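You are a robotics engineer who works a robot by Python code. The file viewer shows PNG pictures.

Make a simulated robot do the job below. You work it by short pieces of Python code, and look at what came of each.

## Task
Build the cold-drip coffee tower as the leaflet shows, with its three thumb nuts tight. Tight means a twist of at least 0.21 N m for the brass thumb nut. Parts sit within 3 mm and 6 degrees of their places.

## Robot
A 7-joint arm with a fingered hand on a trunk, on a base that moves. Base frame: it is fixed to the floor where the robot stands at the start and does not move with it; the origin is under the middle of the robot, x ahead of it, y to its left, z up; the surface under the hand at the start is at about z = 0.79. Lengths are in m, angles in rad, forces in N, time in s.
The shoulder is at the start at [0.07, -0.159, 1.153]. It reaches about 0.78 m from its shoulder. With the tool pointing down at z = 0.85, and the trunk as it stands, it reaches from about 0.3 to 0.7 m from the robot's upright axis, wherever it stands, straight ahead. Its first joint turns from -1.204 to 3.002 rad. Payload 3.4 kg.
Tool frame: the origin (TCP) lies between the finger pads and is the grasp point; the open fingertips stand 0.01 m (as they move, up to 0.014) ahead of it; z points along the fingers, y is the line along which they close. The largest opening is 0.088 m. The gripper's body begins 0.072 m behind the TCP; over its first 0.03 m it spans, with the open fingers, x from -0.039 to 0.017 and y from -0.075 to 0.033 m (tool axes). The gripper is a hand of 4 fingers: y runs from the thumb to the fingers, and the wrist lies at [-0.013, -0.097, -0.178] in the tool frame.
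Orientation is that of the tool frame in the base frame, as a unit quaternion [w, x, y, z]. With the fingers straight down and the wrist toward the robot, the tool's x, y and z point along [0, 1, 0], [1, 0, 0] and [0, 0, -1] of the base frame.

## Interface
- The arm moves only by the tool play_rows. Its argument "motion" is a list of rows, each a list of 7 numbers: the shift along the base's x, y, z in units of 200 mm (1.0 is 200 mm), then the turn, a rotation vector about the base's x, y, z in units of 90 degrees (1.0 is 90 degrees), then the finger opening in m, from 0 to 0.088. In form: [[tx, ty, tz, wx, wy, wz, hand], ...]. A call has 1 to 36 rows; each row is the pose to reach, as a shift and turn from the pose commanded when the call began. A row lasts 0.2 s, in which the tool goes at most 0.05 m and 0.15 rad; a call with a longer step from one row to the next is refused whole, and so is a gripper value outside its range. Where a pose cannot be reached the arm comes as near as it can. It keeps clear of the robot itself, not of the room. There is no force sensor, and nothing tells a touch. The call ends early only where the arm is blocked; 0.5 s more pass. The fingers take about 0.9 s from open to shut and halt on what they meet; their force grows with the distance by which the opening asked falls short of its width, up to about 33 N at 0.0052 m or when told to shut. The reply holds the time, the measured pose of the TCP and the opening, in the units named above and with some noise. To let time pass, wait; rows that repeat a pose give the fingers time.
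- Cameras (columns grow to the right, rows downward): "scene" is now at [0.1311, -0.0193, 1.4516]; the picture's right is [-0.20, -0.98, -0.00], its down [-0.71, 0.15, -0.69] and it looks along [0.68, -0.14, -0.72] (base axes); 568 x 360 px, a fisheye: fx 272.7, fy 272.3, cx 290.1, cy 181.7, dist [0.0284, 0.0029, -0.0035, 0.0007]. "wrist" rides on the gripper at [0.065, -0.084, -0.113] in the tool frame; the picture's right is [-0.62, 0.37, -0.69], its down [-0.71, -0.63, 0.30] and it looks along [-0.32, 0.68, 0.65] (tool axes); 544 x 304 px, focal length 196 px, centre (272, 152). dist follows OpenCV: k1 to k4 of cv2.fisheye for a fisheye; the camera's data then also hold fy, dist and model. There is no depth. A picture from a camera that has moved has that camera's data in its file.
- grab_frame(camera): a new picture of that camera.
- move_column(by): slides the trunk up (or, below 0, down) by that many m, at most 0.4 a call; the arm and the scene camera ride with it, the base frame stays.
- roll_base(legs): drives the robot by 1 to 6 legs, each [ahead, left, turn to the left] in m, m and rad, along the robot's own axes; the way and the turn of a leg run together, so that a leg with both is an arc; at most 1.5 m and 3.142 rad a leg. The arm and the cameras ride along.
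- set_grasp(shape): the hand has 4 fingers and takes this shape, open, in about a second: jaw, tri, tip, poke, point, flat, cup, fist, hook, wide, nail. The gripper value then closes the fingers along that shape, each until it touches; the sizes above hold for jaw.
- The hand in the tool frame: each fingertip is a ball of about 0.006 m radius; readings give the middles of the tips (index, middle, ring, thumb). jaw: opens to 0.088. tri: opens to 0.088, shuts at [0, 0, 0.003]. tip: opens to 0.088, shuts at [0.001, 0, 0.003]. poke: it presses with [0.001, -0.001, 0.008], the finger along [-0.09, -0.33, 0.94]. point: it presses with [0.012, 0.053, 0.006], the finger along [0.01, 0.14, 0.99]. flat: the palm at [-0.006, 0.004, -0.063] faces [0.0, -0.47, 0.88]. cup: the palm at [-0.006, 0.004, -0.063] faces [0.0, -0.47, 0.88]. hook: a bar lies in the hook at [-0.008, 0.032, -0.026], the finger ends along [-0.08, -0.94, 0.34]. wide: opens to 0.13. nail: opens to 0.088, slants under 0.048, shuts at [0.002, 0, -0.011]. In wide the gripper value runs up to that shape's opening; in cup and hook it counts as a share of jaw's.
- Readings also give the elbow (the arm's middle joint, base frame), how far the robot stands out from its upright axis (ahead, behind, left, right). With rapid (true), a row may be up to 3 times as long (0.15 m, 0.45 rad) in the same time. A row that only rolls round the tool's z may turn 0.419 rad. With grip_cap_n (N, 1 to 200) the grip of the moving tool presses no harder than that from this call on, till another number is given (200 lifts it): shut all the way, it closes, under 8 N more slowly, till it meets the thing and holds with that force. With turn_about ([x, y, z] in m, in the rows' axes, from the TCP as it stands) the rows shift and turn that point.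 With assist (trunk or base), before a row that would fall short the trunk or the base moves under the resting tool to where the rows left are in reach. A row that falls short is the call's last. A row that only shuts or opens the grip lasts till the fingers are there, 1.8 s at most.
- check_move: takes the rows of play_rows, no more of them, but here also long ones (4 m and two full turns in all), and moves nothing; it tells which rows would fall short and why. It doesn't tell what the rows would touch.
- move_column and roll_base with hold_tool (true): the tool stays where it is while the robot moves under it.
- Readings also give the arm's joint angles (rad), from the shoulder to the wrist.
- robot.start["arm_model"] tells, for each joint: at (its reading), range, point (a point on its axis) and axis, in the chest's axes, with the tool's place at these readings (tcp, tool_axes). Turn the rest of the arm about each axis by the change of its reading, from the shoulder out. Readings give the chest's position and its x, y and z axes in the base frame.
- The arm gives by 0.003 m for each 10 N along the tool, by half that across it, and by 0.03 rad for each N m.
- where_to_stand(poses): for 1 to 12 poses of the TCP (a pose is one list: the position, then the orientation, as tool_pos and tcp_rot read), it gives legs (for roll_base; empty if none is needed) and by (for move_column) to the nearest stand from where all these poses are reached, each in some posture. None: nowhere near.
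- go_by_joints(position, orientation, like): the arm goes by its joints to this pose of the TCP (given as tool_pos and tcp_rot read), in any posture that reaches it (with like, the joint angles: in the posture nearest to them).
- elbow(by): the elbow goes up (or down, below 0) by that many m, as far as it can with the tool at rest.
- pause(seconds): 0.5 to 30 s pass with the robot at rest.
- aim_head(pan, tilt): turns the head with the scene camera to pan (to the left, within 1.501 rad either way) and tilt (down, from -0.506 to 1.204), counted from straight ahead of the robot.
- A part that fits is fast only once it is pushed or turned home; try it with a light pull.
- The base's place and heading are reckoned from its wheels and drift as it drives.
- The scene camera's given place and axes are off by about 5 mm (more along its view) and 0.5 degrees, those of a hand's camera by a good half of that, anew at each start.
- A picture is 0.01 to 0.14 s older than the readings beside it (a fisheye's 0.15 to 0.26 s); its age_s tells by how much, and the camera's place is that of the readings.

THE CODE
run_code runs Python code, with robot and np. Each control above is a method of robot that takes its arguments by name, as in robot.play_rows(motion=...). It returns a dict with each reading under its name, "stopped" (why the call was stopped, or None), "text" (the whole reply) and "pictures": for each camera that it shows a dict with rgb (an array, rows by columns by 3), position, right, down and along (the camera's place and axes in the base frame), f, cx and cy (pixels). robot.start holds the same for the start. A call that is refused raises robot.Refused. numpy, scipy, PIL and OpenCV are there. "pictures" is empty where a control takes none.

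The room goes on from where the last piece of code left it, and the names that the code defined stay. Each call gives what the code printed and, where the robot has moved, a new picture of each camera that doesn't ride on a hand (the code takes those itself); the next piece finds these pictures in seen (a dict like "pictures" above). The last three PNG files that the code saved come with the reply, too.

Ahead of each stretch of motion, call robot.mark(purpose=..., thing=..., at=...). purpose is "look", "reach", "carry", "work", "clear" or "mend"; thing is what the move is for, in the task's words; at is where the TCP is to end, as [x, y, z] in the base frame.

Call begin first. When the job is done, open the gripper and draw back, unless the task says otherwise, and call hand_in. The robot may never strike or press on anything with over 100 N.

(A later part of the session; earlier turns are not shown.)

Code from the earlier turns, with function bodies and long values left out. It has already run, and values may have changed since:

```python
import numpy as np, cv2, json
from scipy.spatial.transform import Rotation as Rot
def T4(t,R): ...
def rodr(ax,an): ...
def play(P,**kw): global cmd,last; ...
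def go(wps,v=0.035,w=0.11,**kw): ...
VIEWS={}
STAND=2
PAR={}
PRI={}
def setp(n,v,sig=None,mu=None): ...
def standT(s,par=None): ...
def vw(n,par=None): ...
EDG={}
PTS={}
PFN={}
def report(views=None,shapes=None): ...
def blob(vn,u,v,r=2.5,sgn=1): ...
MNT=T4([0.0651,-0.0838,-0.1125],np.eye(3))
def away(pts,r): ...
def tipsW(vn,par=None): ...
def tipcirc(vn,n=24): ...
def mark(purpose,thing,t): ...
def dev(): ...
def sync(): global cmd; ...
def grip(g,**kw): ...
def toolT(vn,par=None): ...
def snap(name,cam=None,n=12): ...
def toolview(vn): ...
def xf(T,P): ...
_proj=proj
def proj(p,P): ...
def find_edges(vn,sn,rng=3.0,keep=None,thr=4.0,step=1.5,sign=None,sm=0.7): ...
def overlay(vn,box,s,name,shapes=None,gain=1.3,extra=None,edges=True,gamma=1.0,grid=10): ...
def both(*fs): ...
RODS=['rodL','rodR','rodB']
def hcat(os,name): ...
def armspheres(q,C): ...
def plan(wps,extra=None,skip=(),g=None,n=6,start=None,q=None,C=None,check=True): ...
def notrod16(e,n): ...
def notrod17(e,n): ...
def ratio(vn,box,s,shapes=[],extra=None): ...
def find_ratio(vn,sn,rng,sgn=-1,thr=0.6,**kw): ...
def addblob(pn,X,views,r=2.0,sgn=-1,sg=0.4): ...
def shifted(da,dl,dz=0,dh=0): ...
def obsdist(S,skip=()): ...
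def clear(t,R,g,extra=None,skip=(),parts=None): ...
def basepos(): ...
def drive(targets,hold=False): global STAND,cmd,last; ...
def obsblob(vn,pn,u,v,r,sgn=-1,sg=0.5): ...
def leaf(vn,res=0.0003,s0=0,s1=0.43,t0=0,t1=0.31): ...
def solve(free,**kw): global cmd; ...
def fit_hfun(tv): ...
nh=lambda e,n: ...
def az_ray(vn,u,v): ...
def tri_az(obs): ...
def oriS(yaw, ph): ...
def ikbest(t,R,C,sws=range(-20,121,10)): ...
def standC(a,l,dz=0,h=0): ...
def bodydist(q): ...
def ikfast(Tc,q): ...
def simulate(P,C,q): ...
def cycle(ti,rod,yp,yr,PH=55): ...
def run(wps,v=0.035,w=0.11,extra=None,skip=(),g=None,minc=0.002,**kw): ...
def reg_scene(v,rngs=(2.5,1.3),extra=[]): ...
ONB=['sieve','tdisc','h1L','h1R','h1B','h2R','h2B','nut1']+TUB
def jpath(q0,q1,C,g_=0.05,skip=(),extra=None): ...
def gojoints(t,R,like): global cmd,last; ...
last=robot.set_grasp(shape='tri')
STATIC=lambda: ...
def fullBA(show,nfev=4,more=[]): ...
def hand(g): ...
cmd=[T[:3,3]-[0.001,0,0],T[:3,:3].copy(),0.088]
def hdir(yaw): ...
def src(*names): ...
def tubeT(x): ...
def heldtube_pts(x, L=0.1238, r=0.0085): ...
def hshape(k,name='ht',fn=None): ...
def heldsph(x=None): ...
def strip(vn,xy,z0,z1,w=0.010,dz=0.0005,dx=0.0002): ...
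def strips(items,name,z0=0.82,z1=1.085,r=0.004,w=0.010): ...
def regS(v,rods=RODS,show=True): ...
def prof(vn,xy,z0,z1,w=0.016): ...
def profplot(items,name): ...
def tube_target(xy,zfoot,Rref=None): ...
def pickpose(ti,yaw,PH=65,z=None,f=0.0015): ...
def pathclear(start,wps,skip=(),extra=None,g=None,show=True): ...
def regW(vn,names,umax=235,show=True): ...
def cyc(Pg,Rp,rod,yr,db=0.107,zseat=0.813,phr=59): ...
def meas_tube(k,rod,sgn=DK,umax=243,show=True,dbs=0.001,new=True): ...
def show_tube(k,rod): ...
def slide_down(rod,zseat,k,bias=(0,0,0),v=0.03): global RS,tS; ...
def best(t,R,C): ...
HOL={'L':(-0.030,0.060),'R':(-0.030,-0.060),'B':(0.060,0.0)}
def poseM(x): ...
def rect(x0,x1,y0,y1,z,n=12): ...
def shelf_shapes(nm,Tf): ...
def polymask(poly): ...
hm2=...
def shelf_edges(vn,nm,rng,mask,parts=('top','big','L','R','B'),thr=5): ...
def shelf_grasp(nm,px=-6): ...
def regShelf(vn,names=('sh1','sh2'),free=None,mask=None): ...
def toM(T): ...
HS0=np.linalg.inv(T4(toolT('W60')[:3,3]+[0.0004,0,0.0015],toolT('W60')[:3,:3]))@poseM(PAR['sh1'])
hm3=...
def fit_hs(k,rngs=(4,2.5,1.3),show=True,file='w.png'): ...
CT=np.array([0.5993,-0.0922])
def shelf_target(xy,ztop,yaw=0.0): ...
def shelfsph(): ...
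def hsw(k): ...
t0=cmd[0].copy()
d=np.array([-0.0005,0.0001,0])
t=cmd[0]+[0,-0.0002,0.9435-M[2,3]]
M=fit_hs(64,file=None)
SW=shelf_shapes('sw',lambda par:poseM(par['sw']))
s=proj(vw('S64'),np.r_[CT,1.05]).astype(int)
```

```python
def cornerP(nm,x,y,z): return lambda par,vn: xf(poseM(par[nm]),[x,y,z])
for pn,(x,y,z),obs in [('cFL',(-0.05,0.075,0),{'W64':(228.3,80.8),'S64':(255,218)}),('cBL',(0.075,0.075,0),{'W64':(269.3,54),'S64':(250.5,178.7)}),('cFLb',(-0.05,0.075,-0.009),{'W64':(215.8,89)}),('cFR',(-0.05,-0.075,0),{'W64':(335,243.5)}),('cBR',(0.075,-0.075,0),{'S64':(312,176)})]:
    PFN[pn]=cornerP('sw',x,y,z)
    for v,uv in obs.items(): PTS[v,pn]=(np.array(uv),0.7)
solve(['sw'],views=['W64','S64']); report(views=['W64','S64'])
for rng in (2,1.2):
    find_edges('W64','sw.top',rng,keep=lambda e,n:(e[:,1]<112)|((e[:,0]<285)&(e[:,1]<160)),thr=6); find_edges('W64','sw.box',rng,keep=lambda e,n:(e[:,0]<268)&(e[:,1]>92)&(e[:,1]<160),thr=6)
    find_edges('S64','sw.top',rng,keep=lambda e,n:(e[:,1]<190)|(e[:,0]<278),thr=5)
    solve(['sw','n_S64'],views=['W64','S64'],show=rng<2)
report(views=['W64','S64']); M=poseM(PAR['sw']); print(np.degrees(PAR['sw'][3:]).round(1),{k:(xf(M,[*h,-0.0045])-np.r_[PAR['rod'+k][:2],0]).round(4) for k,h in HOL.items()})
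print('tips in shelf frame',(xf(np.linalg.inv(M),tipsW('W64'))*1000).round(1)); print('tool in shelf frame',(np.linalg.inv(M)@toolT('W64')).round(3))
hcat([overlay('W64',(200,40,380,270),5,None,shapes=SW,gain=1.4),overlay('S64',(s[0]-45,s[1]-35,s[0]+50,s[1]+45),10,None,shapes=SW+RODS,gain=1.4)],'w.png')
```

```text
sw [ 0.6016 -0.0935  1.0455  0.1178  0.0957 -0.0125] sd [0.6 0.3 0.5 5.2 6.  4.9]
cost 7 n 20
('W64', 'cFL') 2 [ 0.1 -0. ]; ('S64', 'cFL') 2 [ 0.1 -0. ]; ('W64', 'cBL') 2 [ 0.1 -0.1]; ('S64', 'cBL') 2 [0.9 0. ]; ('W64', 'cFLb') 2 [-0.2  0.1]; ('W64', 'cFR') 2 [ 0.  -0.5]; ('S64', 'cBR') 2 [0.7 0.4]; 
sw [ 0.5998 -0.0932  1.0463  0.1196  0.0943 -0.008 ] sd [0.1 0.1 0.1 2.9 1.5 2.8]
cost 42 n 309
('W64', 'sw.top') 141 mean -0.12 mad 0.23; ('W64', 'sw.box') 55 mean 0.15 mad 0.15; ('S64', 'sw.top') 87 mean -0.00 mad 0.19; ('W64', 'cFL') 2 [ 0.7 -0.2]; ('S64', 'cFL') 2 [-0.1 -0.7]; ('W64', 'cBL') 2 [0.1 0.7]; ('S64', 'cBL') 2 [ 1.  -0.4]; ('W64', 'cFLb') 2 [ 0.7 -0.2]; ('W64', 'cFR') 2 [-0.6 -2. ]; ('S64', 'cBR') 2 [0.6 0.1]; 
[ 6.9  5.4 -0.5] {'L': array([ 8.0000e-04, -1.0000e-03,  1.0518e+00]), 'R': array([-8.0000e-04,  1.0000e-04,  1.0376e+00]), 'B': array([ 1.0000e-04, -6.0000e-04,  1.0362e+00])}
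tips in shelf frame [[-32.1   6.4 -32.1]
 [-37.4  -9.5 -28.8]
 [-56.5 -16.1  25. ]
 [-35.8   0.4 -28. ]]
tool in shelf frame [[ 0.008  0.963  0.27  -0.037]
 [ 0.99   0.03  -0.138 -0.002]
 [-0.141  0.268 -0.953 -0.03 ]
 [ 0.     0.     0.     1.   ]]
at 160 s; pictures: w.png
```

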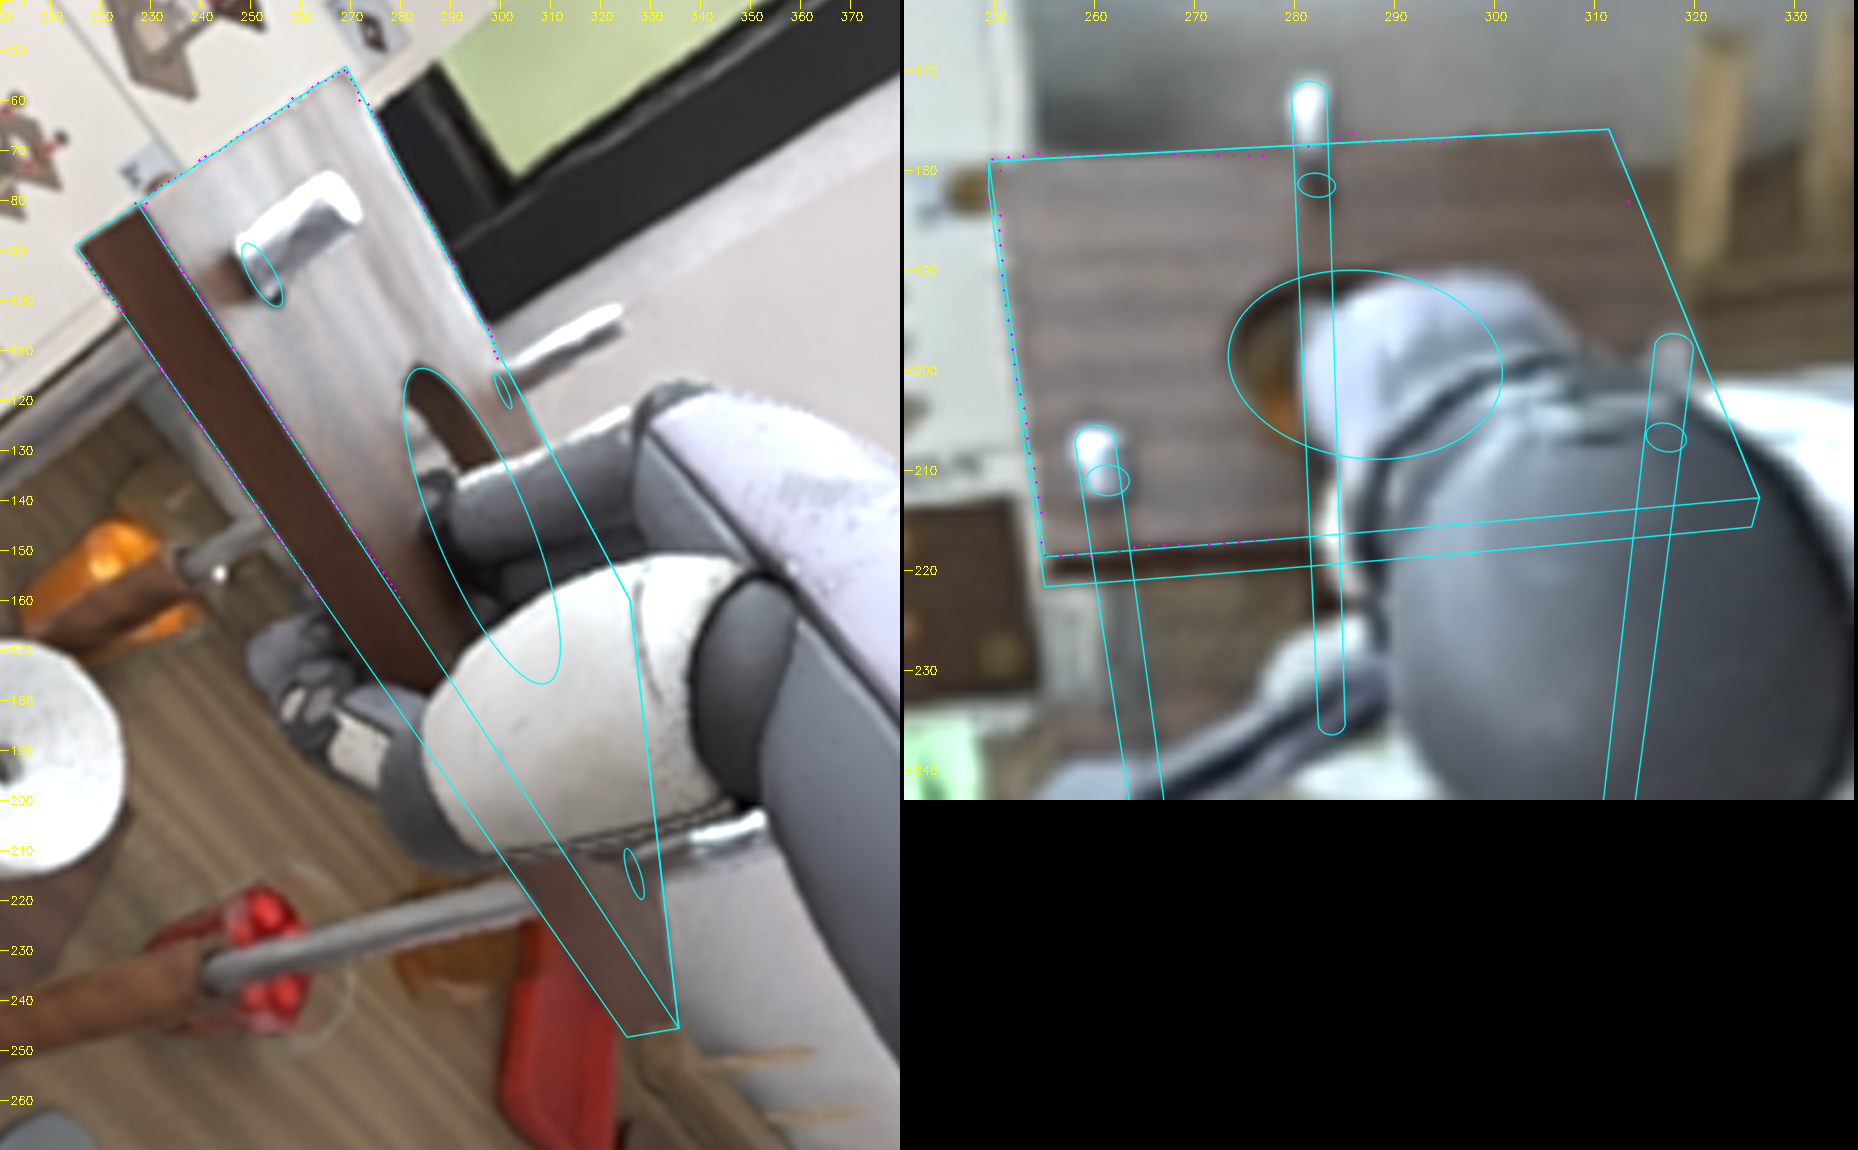

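```python
sync(); cmd[2]=0.003
HS1=HS0@poseM(np.array([0.0023,0.0003,-0.0005,0,0.012,0.004]))
Tg=poseM(PAR['sw'])@np.linalg.inv(HS1); print(Tg[:3,3],np.degrees(Rot.from_matrix(Tg[:3,:3]@cmd[1].T).as_rotvec()))
mark('mend','shelf',Tg[:3,3])
wps=[(Tg[:3,3],Tg[:3,:3],0.034)]; plan(wps,g=0.036)
play([(cmd[0]+[-0.001,0,0.003],cmd[1],0.037)],grip_cap_n=22); grip(0.037)
go(wps,v=0.008,w=0.04); dev()
snap('W65'); snap('S65')
print('tips in shelf frame',(xf(np.linalg.inv(poseM(PAR['sw'])),tipsW('W65'))*1000).round(1))
overlay('W65',(130,50,370,270),6,'w.png',shapes=SW+RODS,gain=1.3,extra=tipcirc('W65'));
```

```text
actual [ 0.5599 -0.092   1.02  ] dev mm [ 3.4 -0.3 78.5] mrad [-21.5 -53.5   2.8]
[ 0.55777622 -0.09224592  1.04810014] [ 8.19471169  9.33055715 -0.20409001]
[('fing/rodR', 22.4), ('palm/rodR', 23.5), ('fing/rodL', 41.4), ('palm/rodL', 43.2), ('fing/rodB', 50.9), ('thumb/rodL', 53.1)] | margin [0.99 1.32 1.38 0.22 1.78 0.79 1.3 ] | q [ 1.97  0.98  1.19  2.21  1.08  1.12 -1.7 ] sw 77 | every row is in reach
t 161.4 pos [ 0.5595 -0.0919  1.0224] err mm [ 0.7  0.1 -0.6] mrad [6. 8. 0.] open 0.0373 stopped None
t 161.9 pos [ 0.5591 -0.0919  1.0227] err mm [ 0.3  0.1 -0.3] mrad [ 7.  8. -1.] open 0.0373 stopped None
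t 163.8 pos [ 0.559  -0.0916  1.0471] err mm [ 1.3  0.6 -1. ] mrad [3. 6. 5.] open 0.0347 stopped None
  actual [ 0.5588 -0.0921  1.0459] dev mm [ 1.1  0.2 -2.2] mrad [4.3 7.1 5.1]
tips in shelf frame [[-16.9   7.8  -5. ]
 [-17.3  -6.4  -4.5]
 [-51.5 -20.7  40.7]
 [-63.9   0.8  -9. ]]
at 164 s; pictures: scene, w.png
```

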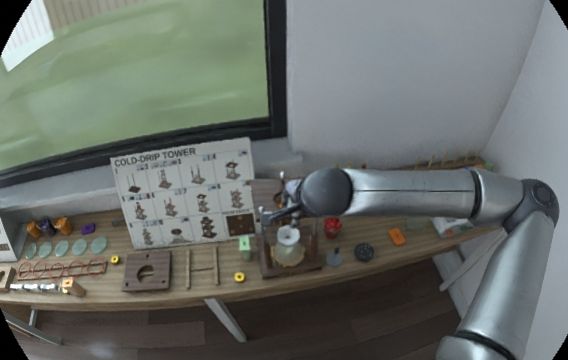

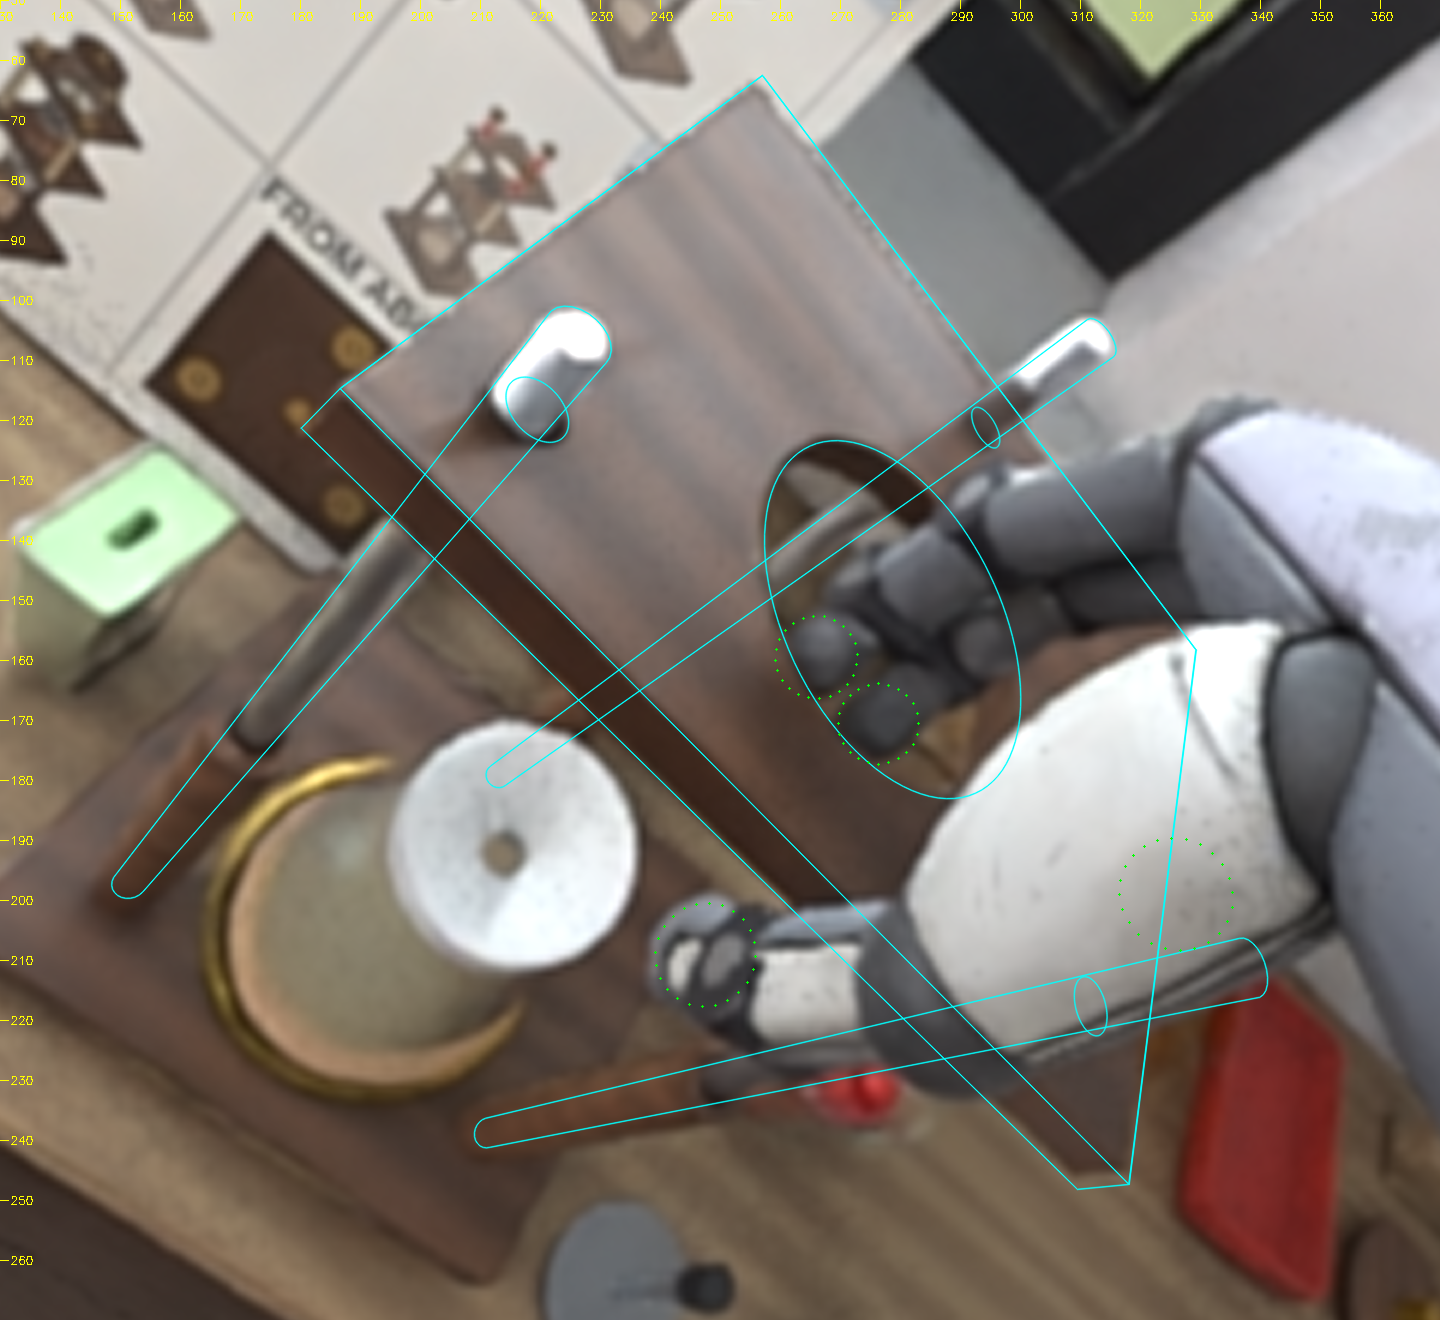

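```python
def fit_sw(k,mask=None,rngs=(3,2,1.2),rodfit=False,show=True):
    vn='W%d'%k; mask=mask or hm3
    for q in list(EDG)+list(PTS):
        if q[1].startswith(('sw','cF','cB')): EDG.pop(q,None); PTS.pop(q,None)
    PRI['sw'][0][2:5]=PAR['sw'][2:5]
    v=vw(vn); rp=np.concatenate([_proj(v,np.c_[np.tile(PAR[n][:2],(30,1)),np.linspace(PAR['sw'][2]-0.03,1.0712,30)]) for n in RODS])
    for rng in rngs:
        shelf_edges(vn,'sw',rng,both(mask,away(rp,7)),parts=('top','big'))
        solve(['sw'],views=[vn],shapes=SW,show=False)
    M=poseM(PAR['sw'])
    if show:
        report(views=[vn],shapes=SW); print('shelf',PAR['sw'][:3].round(4),np.degrees(PAR['sw'][3:]).round(1),{k_:(1000*(xf(M,[*h,-0.0045])-np.r_[PAR['rod'+k_][:2],0])).round(1).tolist() for k_,h in HOL.items()})
        D=np.linalg.inv(HS0)@np.linalg.inv(toolT(vn))@M; print('in hand mm',(D[:3,3]*1000).round(1),'deg',np.degrees(toM(D)[3:]).round(1)); print('tips',(xf(np.linalg.inv(M),tipsW(vn))*1000).round(1)[[0,1,3]].tolist())
    return M
M=fit_sw(65,hm2)
overlay('W65',(130,50,370,270),6,'w.png',shapes=SW+RODS,gain=1.3,extra=tipcirc('W65'));
```

```text
('W65', 'sw.top') 120 mean 0.06 mad 0.16; ('W65', 'sw.big') 19 mean 0.04 mad 0.17; 
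shelf [ 0.6012 -0.0928  1.0447] [ 6.6  5.9 -0.2] {'L': [2.0, -0.8, 1050.2], 'R': [0.8, 0.4, 1036.4], 'B': [1.4, 0.0, 1034.1]}
in hand mm [2.6 0.4 0.4] deg [-0.5  0.8  0.1]
tips [[-18.4, 7.6, -3.6], [-18.9, -6.6, -3.2], [-65.4, 0.8, -8.1]]
at 164 s; pictures: w.png
```

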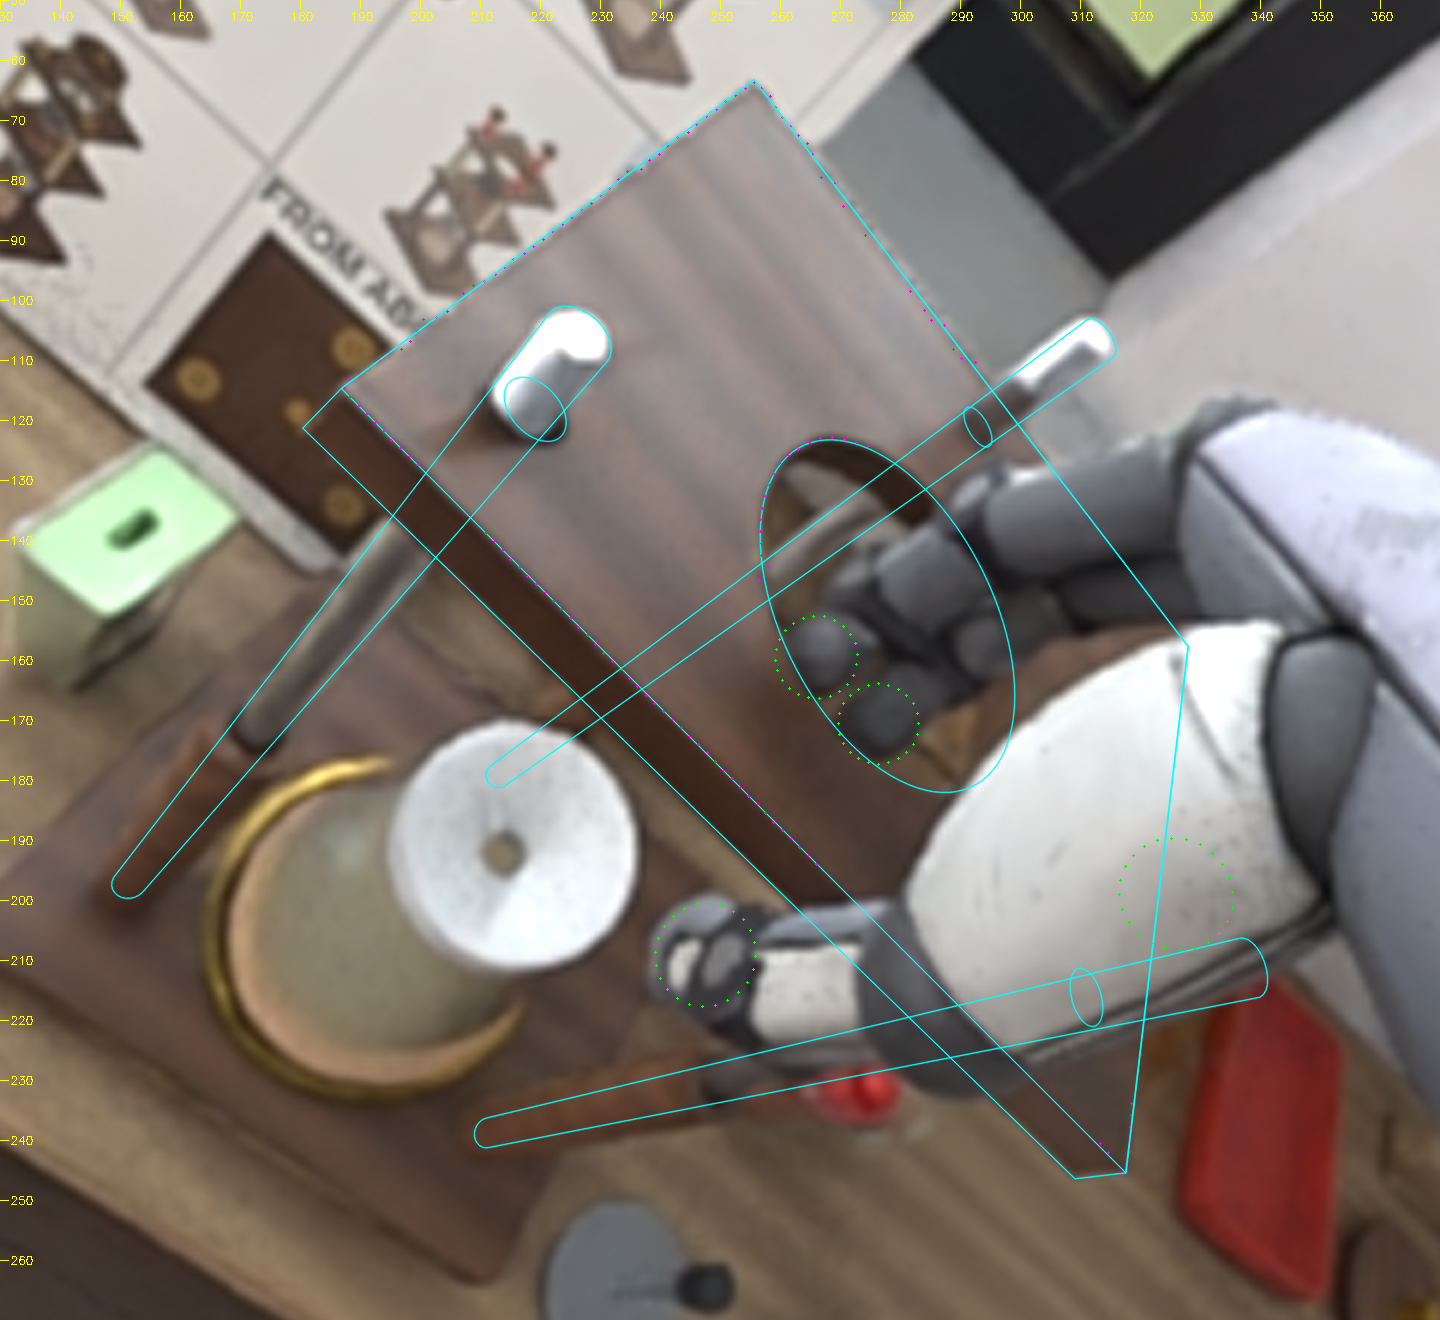

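```python
PRI['sw'][0][:2]=[0.5993,-0.0925]; PRI['sw'][1][:2]=0.0002
M=fit_sw(65,hm2)
t=cmd[0]+[-0.0003,0,0.0012]
play([(t,cmd[1],0.027)],grip_cap_n=22); grip(0.0,grip_cap_n=22); dev(); print(last['fingertips'])
snap('W66'); M=fit_sw(66)
overlay('W66',(130,50,370,270),6,'w.png',shapes=SW+RODS,gain=1.3,extra=tipcirc('W66'));
```

```text
('W65', 'sw.top') 126 mean -0.21 mad 0.34; ('W65', 'sw.big') 19 mean 0.21 mad 0.25; 
shelf [ 0.5996 -0.0927  1.0458] [ 7.1  6.5 -0.2] {'L': [0.5, -0.6, 1052.1], 'R': [-0.9, 0.6, 1037.3], 'B': [-0.3, 0.3, 1034.5]}
in hand mm [0.9 0.7 1.3] deg [0.  1.4 0.1]
tips [[-16.7, 7.3, -4.7], [-17.1, -6.9, -4.2], [-63.6, 0.4, -9.7]]
t 164.5 pos [ 0.5587 -0.0915  1.0475] err mm [ 1.2  0.7 -1.8] mrad [6. 7. 5.] open 0.0248 stopped None
t 165.5 pos [ 0.5589 -0.0913  1.0474] err mm [ 1.5  0.9 -1.9] mrad [6. 7. 5.] open 0.0183 stopped None
  actual [ 0.5588 -0.0919  1.0463] dev mm [ 1.3  0.3 -3. ] mrad [6.3 7.4 4.7]
[[0.007, 0.0157, 0.0029], [-0.008, 0.0145, 0.002], [-0.0206, -0.0059, -0.0513], [0.0, -0.0117, 0.0005]]
('W66', 'sw.top') 131 mean -0.30 mad 0.42; ('W66', 'sw.big') 21 mean 0.18 mad 0.18; 
shelf [ 0.5998 -0.0928  1.0464] [ 6.7  6.  -0.3] {'L': [0.7, -0.7, 1052.1], 'R': [-0.7, 0.4, 1038.1], 'B': [-0.0, -0.0, 1035.6]}
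in hand mm [1.1 0.4 1.6] deg [-0.4  0.8  0.1]
tips [[-24.8, 7.3, -5.5], [-26.2, -7.7, -4.8], [-52.3, 0.5, -6.2]]
at 165 s; pictures: scene, w.png
```

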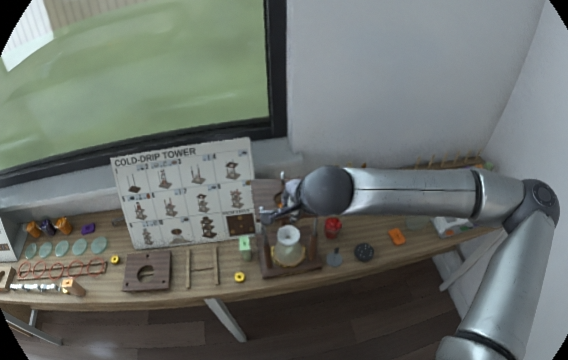

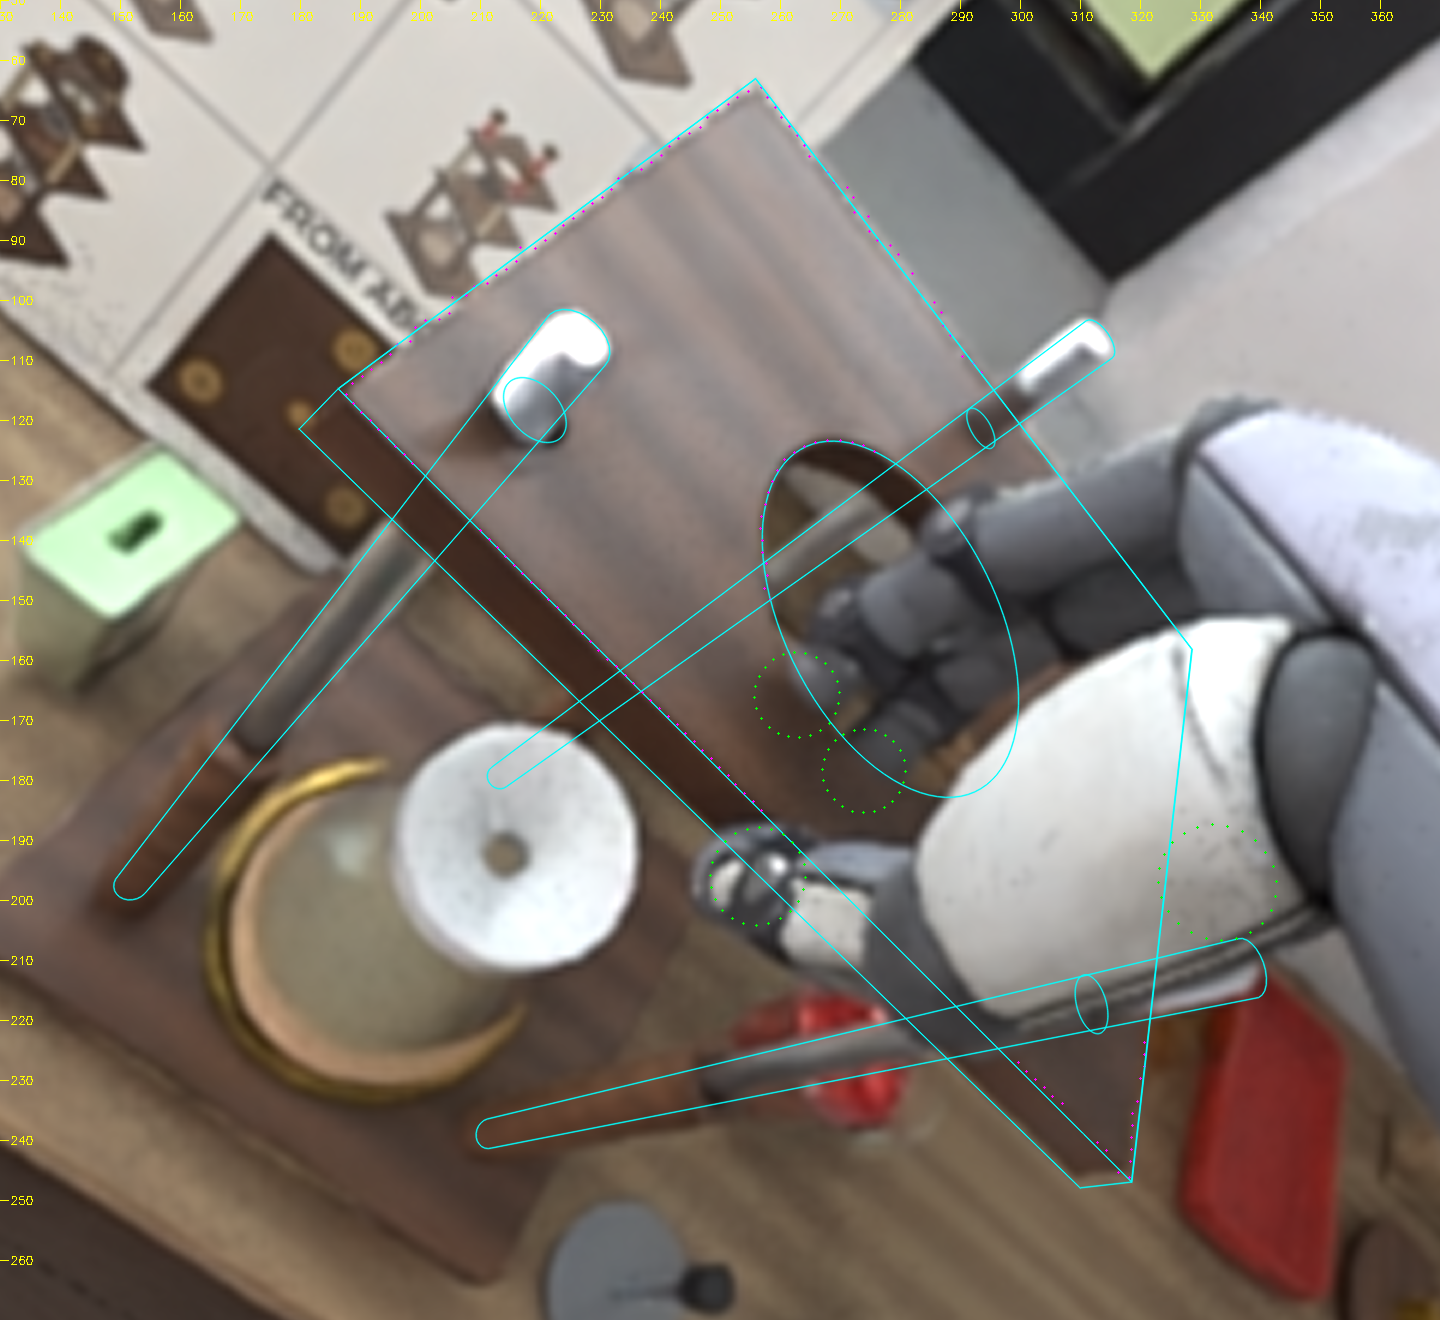

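```python
PRI['sw'][1][:2]=0.003
M=fit_sw(66); D=np.linalg.inv(toolT('W66'))@M
CT2=np.array([0.5992,-0.0922])
Tt=T4(np.r_[CT2,1.0555],rodr([0,1,0],-0.008))@np.linalg.inv(D); print(Tt[:3,3],Tt[:3,3]-toolT('W66')[:3,3])
go([(Tt[:3,3]+[-0.0006,0,0.001],Tt[:3,:3],0.0)],v=0.004,w=0.035); dev(); print(last['fingertips'])
snap('W67'); PAR['sw'][:]=toM(toolT('W67')@D); M=fit_sw(67)
overlay('W67',(130,50,370,270),6,'w.png',shapes=SW+RODS,gain=1.3);
```

```text
('W66', 'sw.top') 136 mean -0.06 mad 0.18; ('W66', 'sw.big') 21 mean 0.01 mad 0.11; 
shelf [ 0.6018 -0.093   1.0449] [ 5.9  5.1 -0.6] {'L': [2.9, -0.7, 1049.4], 'R': [1.2, 0.3, 1037.0], 'B': [2.2, -0.6, 1035.1]}
in hand mm [3.3 0.1 0.3] deg [-1.2 -0.  -0.1]
tips [[-27.1, 7.6, -3.8], [-28.4, -7.4, -3.3], [-54.6, 0.6, -4.2]]
[ 0.55623085 -0.09162251  1.05260777] [-0.00255038  0.00030886  0.00627399]
t 166.8 pos [ 0.5591 -0.0936  1.0495] err mm [ 3.4 -2.  -4.1] mrad [ 7. 15. -1.] open 0.0183 stopped None
  actual [ 0.558  -0.0932  1.0487] dev mm [ 2.4 -1.5 -4.9] mrad [ 8.1 16.4 -1. ]
[[0.007, 0.0166, 0.0031], [-0.007, 0.0156, 0.0037], [-0.0212, -0.0043, -0.0559], [0.0019, -0.0112, 0.001]]
('W67', 'sw.top') 69 mean -0.05 mad 0.20; ('W67', 'sw.big') 17 mean 0.08 mad 0.46; 
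shelf [ 0.5978 -0.0933  1.0512] [-0.8  3.4  0. ] {'L': [-1.9, -1.4, 1047.7], 'R': [-1.8, -1.0, 1049.4], 'B': [-1.5, -1.2, 1043.2]}
in hand mm [0.1 0.6 0.6] deg [-2.5  2.9 -0.1]
tips [[-22.8, 7.2, -5.2], [-23.7, -6.7, -6.6], [-50.6, 2.2, -7.5]]
at 167 s; pictures: scene, w.png
```

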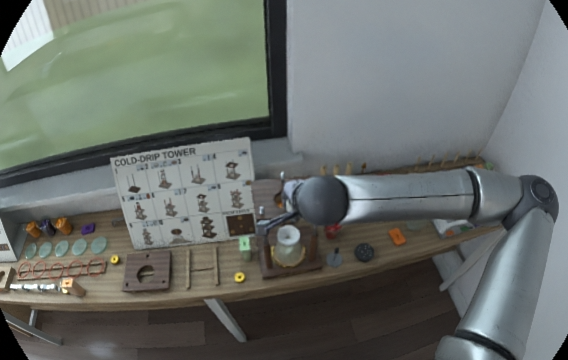

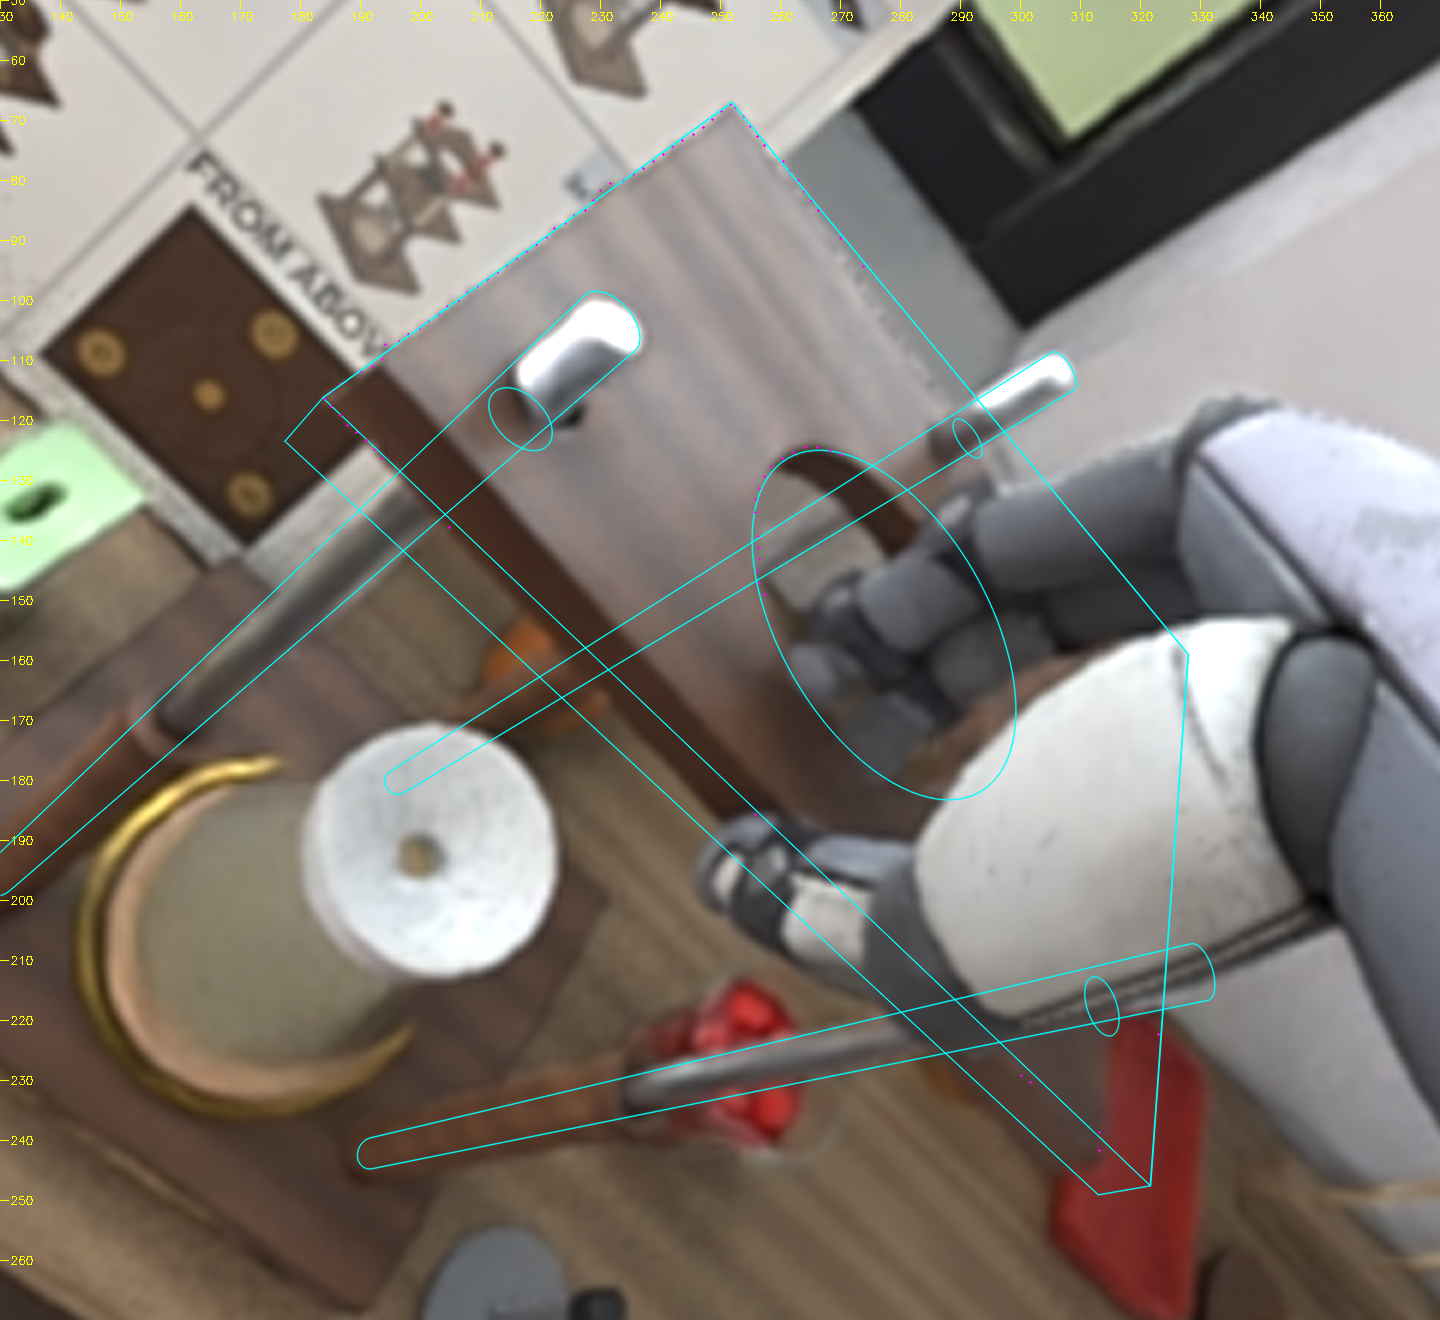

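```python
PAR['sw'][:]=[0.6008,-0.093,1.0465,np.radians(5.5),np.radians(5.5),-0.005]; M=fit_sw(67,rngs=(4,3,2,1.2))
snap('S67'); s=proj(vw('S67'),np.r_[CT,1.05]).astype(int)
hcat([overlay('W67',(150,50,350,270),5,None,shapes=SW+RODS,gain=1.3),overlay('S67',(s[0]-45,s[1]-35,s[0]+45,s[1]+75),10,None,shapes=SW+RODS,gain=1.4)],'w.png')
for v in ('W62','W64','W66','W67'): print(v,VIEWS[v]['r']['chest position'],VIEWS[v]['r']['joint angles'])
```

```text
('W67', 'sw.top') 123 mean -0.07 mad 0.17; ('W67', 'sw.big') 17 mean -0.04 mad 0.23; 
shelf [ 0.6024 -0.0934  1.0463] [ 4.3  6.2 -0.3] {'L': [3.1, -1.2, 1049.5], 'R': [2.0, -0.6, 1040.6], 'B': [2.6, -0.9, 1035.3]}
in hand mm [ 4.7  0.3 -4.3] deg [ 2.6  5.7 -0.4]
tips [[-27.5, 7.1, -2.5], [-28.4, -6.9, -2.7], [-55.2, 1.8, -5.7]]
W62 [0.0859, -0.0314, 1.2056] [2.053, 0.935, 1.237, 2.272, 1.052, 1.278, -1.689]
W64 [0.0834, -0.0307, 1.2058] [1.908, 0.902, 1.112, 2.295, 0.737, 1.239, -1.527]
W66 [0.0861, -0.0322, 1.2047] [1.981, 0.981, 1.182, 2.215, 1.096, 1.114, -1.703]
W67 [0.0868, -0.032, 1.2044] [2.002, 0.946, 1.159, 2.271, 0.979, 1.194, -1.648]
at 167 s; pictures: w.png
```

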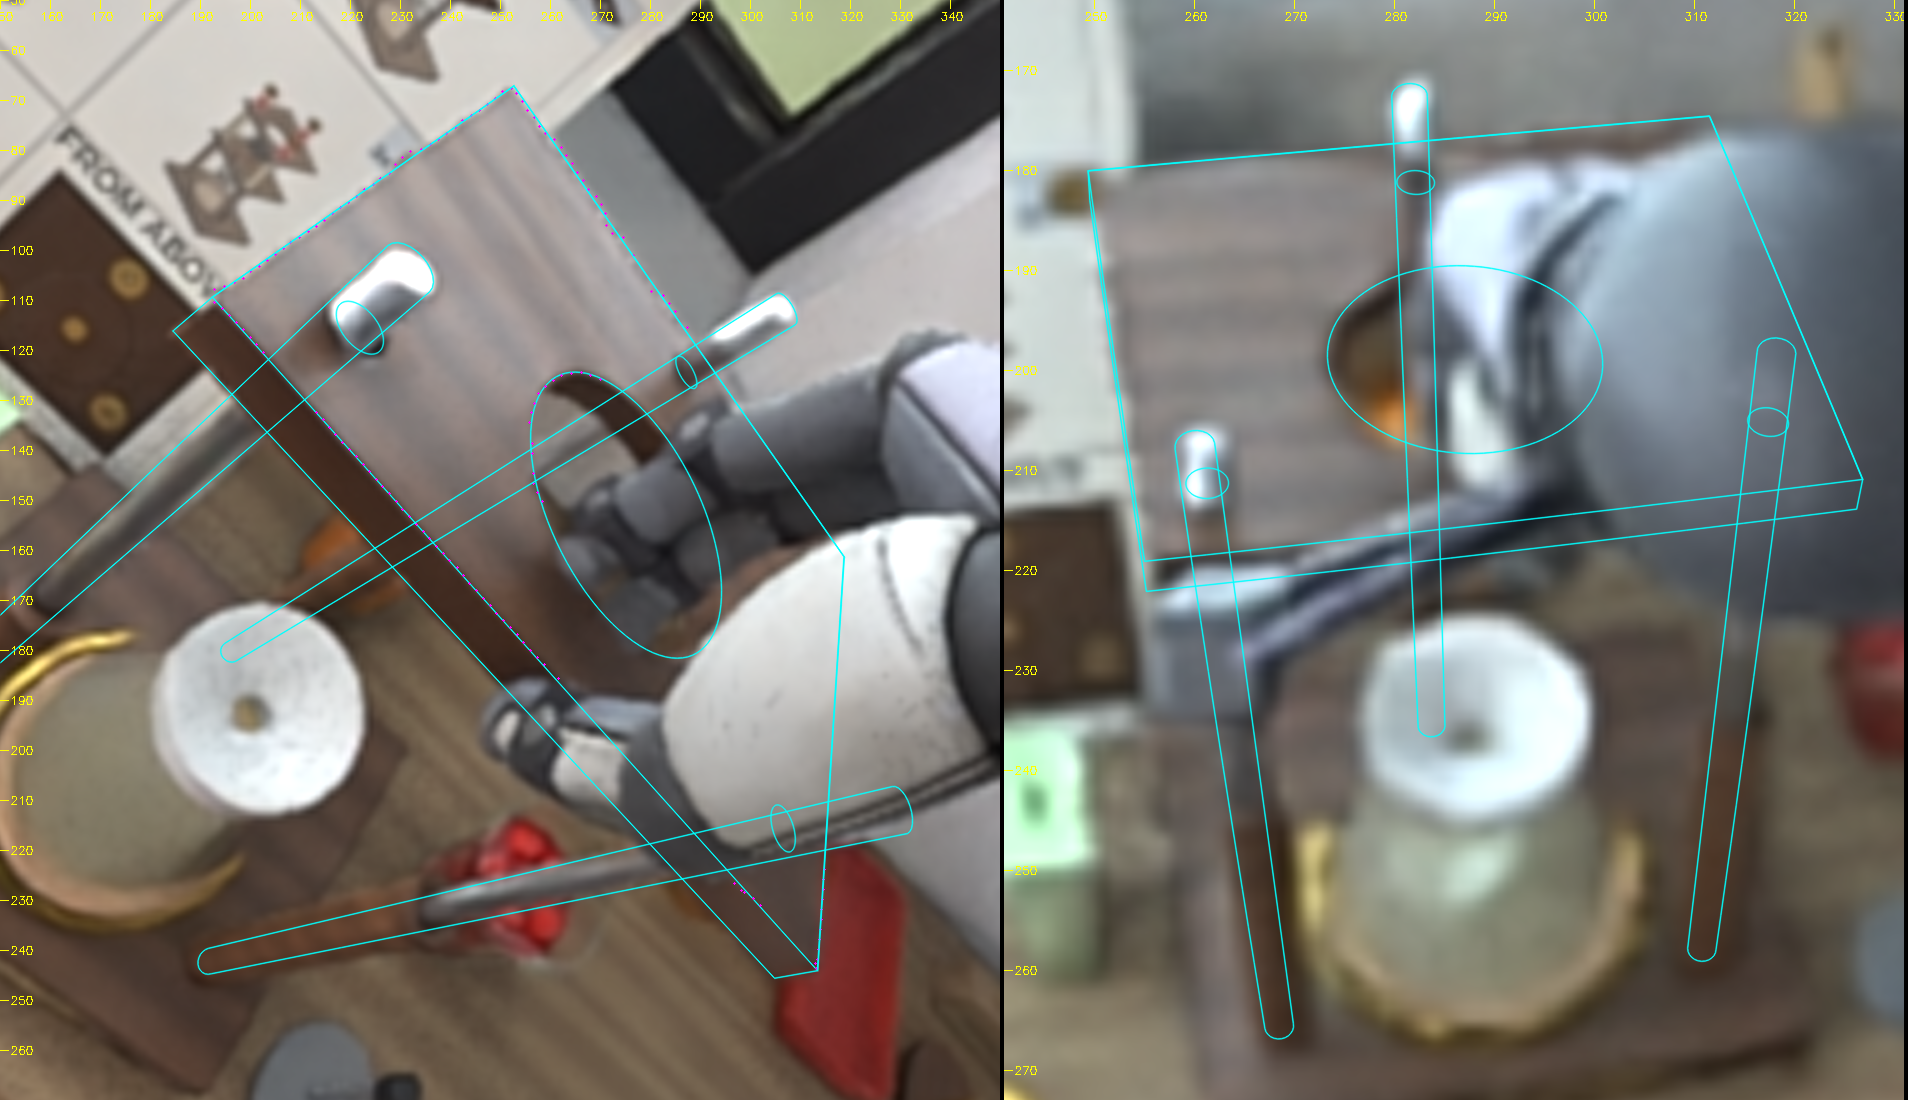

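```python
def fit_sw2(k,mask=None,rngs=(3,2,1.2),scene=True,file='w.png'):
    vn,sn='W%d'%k,'S%d'%k; mask=mask or hm3
    for q in list(EDG)+list(PTS):
        if q[1].startswith(('sw','cF','cB')): EDG.pop(q,None); PTS.pop(q,None)
    v=vw(vn); rp=np.concatenate([_proj(v,np.c_[np.tile(PAR[n][:2],(40,1)),np.linspace(PAR['sw'][2]-0.03,1.0712,40)]) for n in RODS])
    if scene:
        for pn_ in ('h2R','h2B','nut1'):
            u=proj(vw(sn),PAR[pn_]); PTS[sn,pn_]=(blob(sn,*u,1.8,-1),0.4)
        if 'sieve' in ONB and False: find_edges(sn,'sieve',1.5,sign=(1,0.7,0.3))
    for rng in rngs:
        Rm=poseM(PAR['sw'])[:3,:3]; PRI['sw'][0][:]=np.r_[np.array([0.5991,-0.0922])+(Rm@[0,0,0.0045])[:2],PAR['sw'][2:5],-0.002]; PRI['sw'][1][:]=[.0004,.0004,.03,.2,.2,.005]
        shelf_edges(vn,'sw',rng,both(mask,away(rp,7)),parts=('top','big'))
        if scene:
            uL=proj(vw(sn),xf(poseM(PAR['sw']),[[-0.02,0.075,0],[0.075,0.02,0]]))
            find_edges(sn,'sw.top',min(rng,2),keep=lambda e,n:(e[:,0]<uL[1,0])&(e[:,1]<uL[0,1]),thr=5)
        solve(['sw','n_'+vn]+(['n_'+sn] if scene else []),views=[vn,sn] if scene else [vn],show=False)
    M=poseM(PAR['sw']); report(views=[vn,sn],shapes=SW); print('shelf',PAR['sw'][:3].round(4),np.degrees(PAR['sw'][3:]).round(1),{k_:round(1000*xf(M,[*h,-0.0045])[2],1) for k_,h in HOL.items()},'n',(PAR['n_'+vn][:3]*1000).round(1))
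    D=np.linalg.inv(HS0)@np.linalg.inv(toolT(vn))@M; print('in hand mm',(D[:3,3]*1000).round(1),'deg',np.degrees(toM(D)[3:]).round(1),'tips',(xf(np.linalg.inv(M),tipsW(vn))*1000).round(1)[[0,1,3]].tolist())
    if file:
        os_=[overlay(vn,(150,50,350,270),5,None,shapes=SW+RODS,gain=1.3)]
        if scene: s=proj(vw(sn),np.r_[CT,PAR['sw'][2]]).astype(int); os_.append(overlay(sn,(s[0]-45,s[1]-45,s[0]+45,s[1]+65),10,None,shapes=SW+RODS,gain=1.4))
        hcat(os_,file)
    return M
M=fit_sw2(67)
for k in (60,61,62,63,64,65,66,67):
    p=VIEWS['W%d'%k]; T=standT(STAND)@p['T0']@np.linalg.inv(MNT); print(k,((T[:3,3]-p['cmd'][0])*1000).round(1),(Rot.from_matrix(T[:3,:3]@p['cmd'][1].T).as_rotvec()*1000).round(1),p['r']['chest position'],np.round(p['r']['chest axes'][2],4))
```

```text
('W67', 'sw.top') 126 mean -0.13 mad 0.25; ('W67', 'sw.big') 18 mean 0.11 mad 0.14; ('S67', 'sw.top') 35 mean 0.01 mad 0.18; 
shelf [ 0.6005 -0.0929  1.047 ] [ 4.7  6.7 -0.1] {'L': np.float64(1051.0), 'R': np.float64(1041.1), 'B': np.float64(1035.5)} n [-0.3  0.1 -0.7]
in hand mm [ 3.5  0.5 -3.6] deg [ 3.   6.2 -0.2] tips [[-26.2, 7.0, -3.3], [-27.1, -7.0, -3.3], [-53.9, 1.8, -6.6]]
60 [-0.5 -0.  -0.5] [-0.8  6.  -3.7] [0.0861, -0.0297, 1.2068] [ 6.e-04 -4.e-04  1.e+00]
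61 [-0.1  0.5 -0.2] [-1.2  2.1 -1.4] [0.0863, -0.0297, 1.2068] [ 8.e-04 -4.e-04  1.e+00]
62 [ 0.2 -0.2 -0.1] [0.5 1.2 2.5] [0.0859, -0.0314, 1.2056] [ 3.0e-04 -1.3e-03  1.0e+00]
63 [-0.1  0.4  0.2] [2.  1.1 2.5] [0.0859, -0.0315, 1.2056] [ 2.0e-04 -1.4e-03  1.0e+00]
64 [ 3.4 -0.3 78.5] [-21.5 -53.5   2.8] [0.0834, -0.0307, 1.2058] [-1.8e-03 -7.0e-04  1.0e+00]
65 [ 1.1  0.2 -2.2] [4.3 7.1 5.1] [0.086, -0.0322, 1.2047] [ 1.0e-04 -1.3e-03  1.0e+00]
66 [ 1.3  0.3 -3. ] [6.3 7.4 4.7] [0.0861, -0.0322, 1.2047] [ 2.0e-04 -1.3e-03  1.0e+00]
67 [ 2.4 -1.5 -4.9] [ 8.1 16.4 -1. ] [0.0868, -0.032, 1.2044] [ 0.0014 -0.0014  1.    ]
at 167 s; pictures: w.png
```

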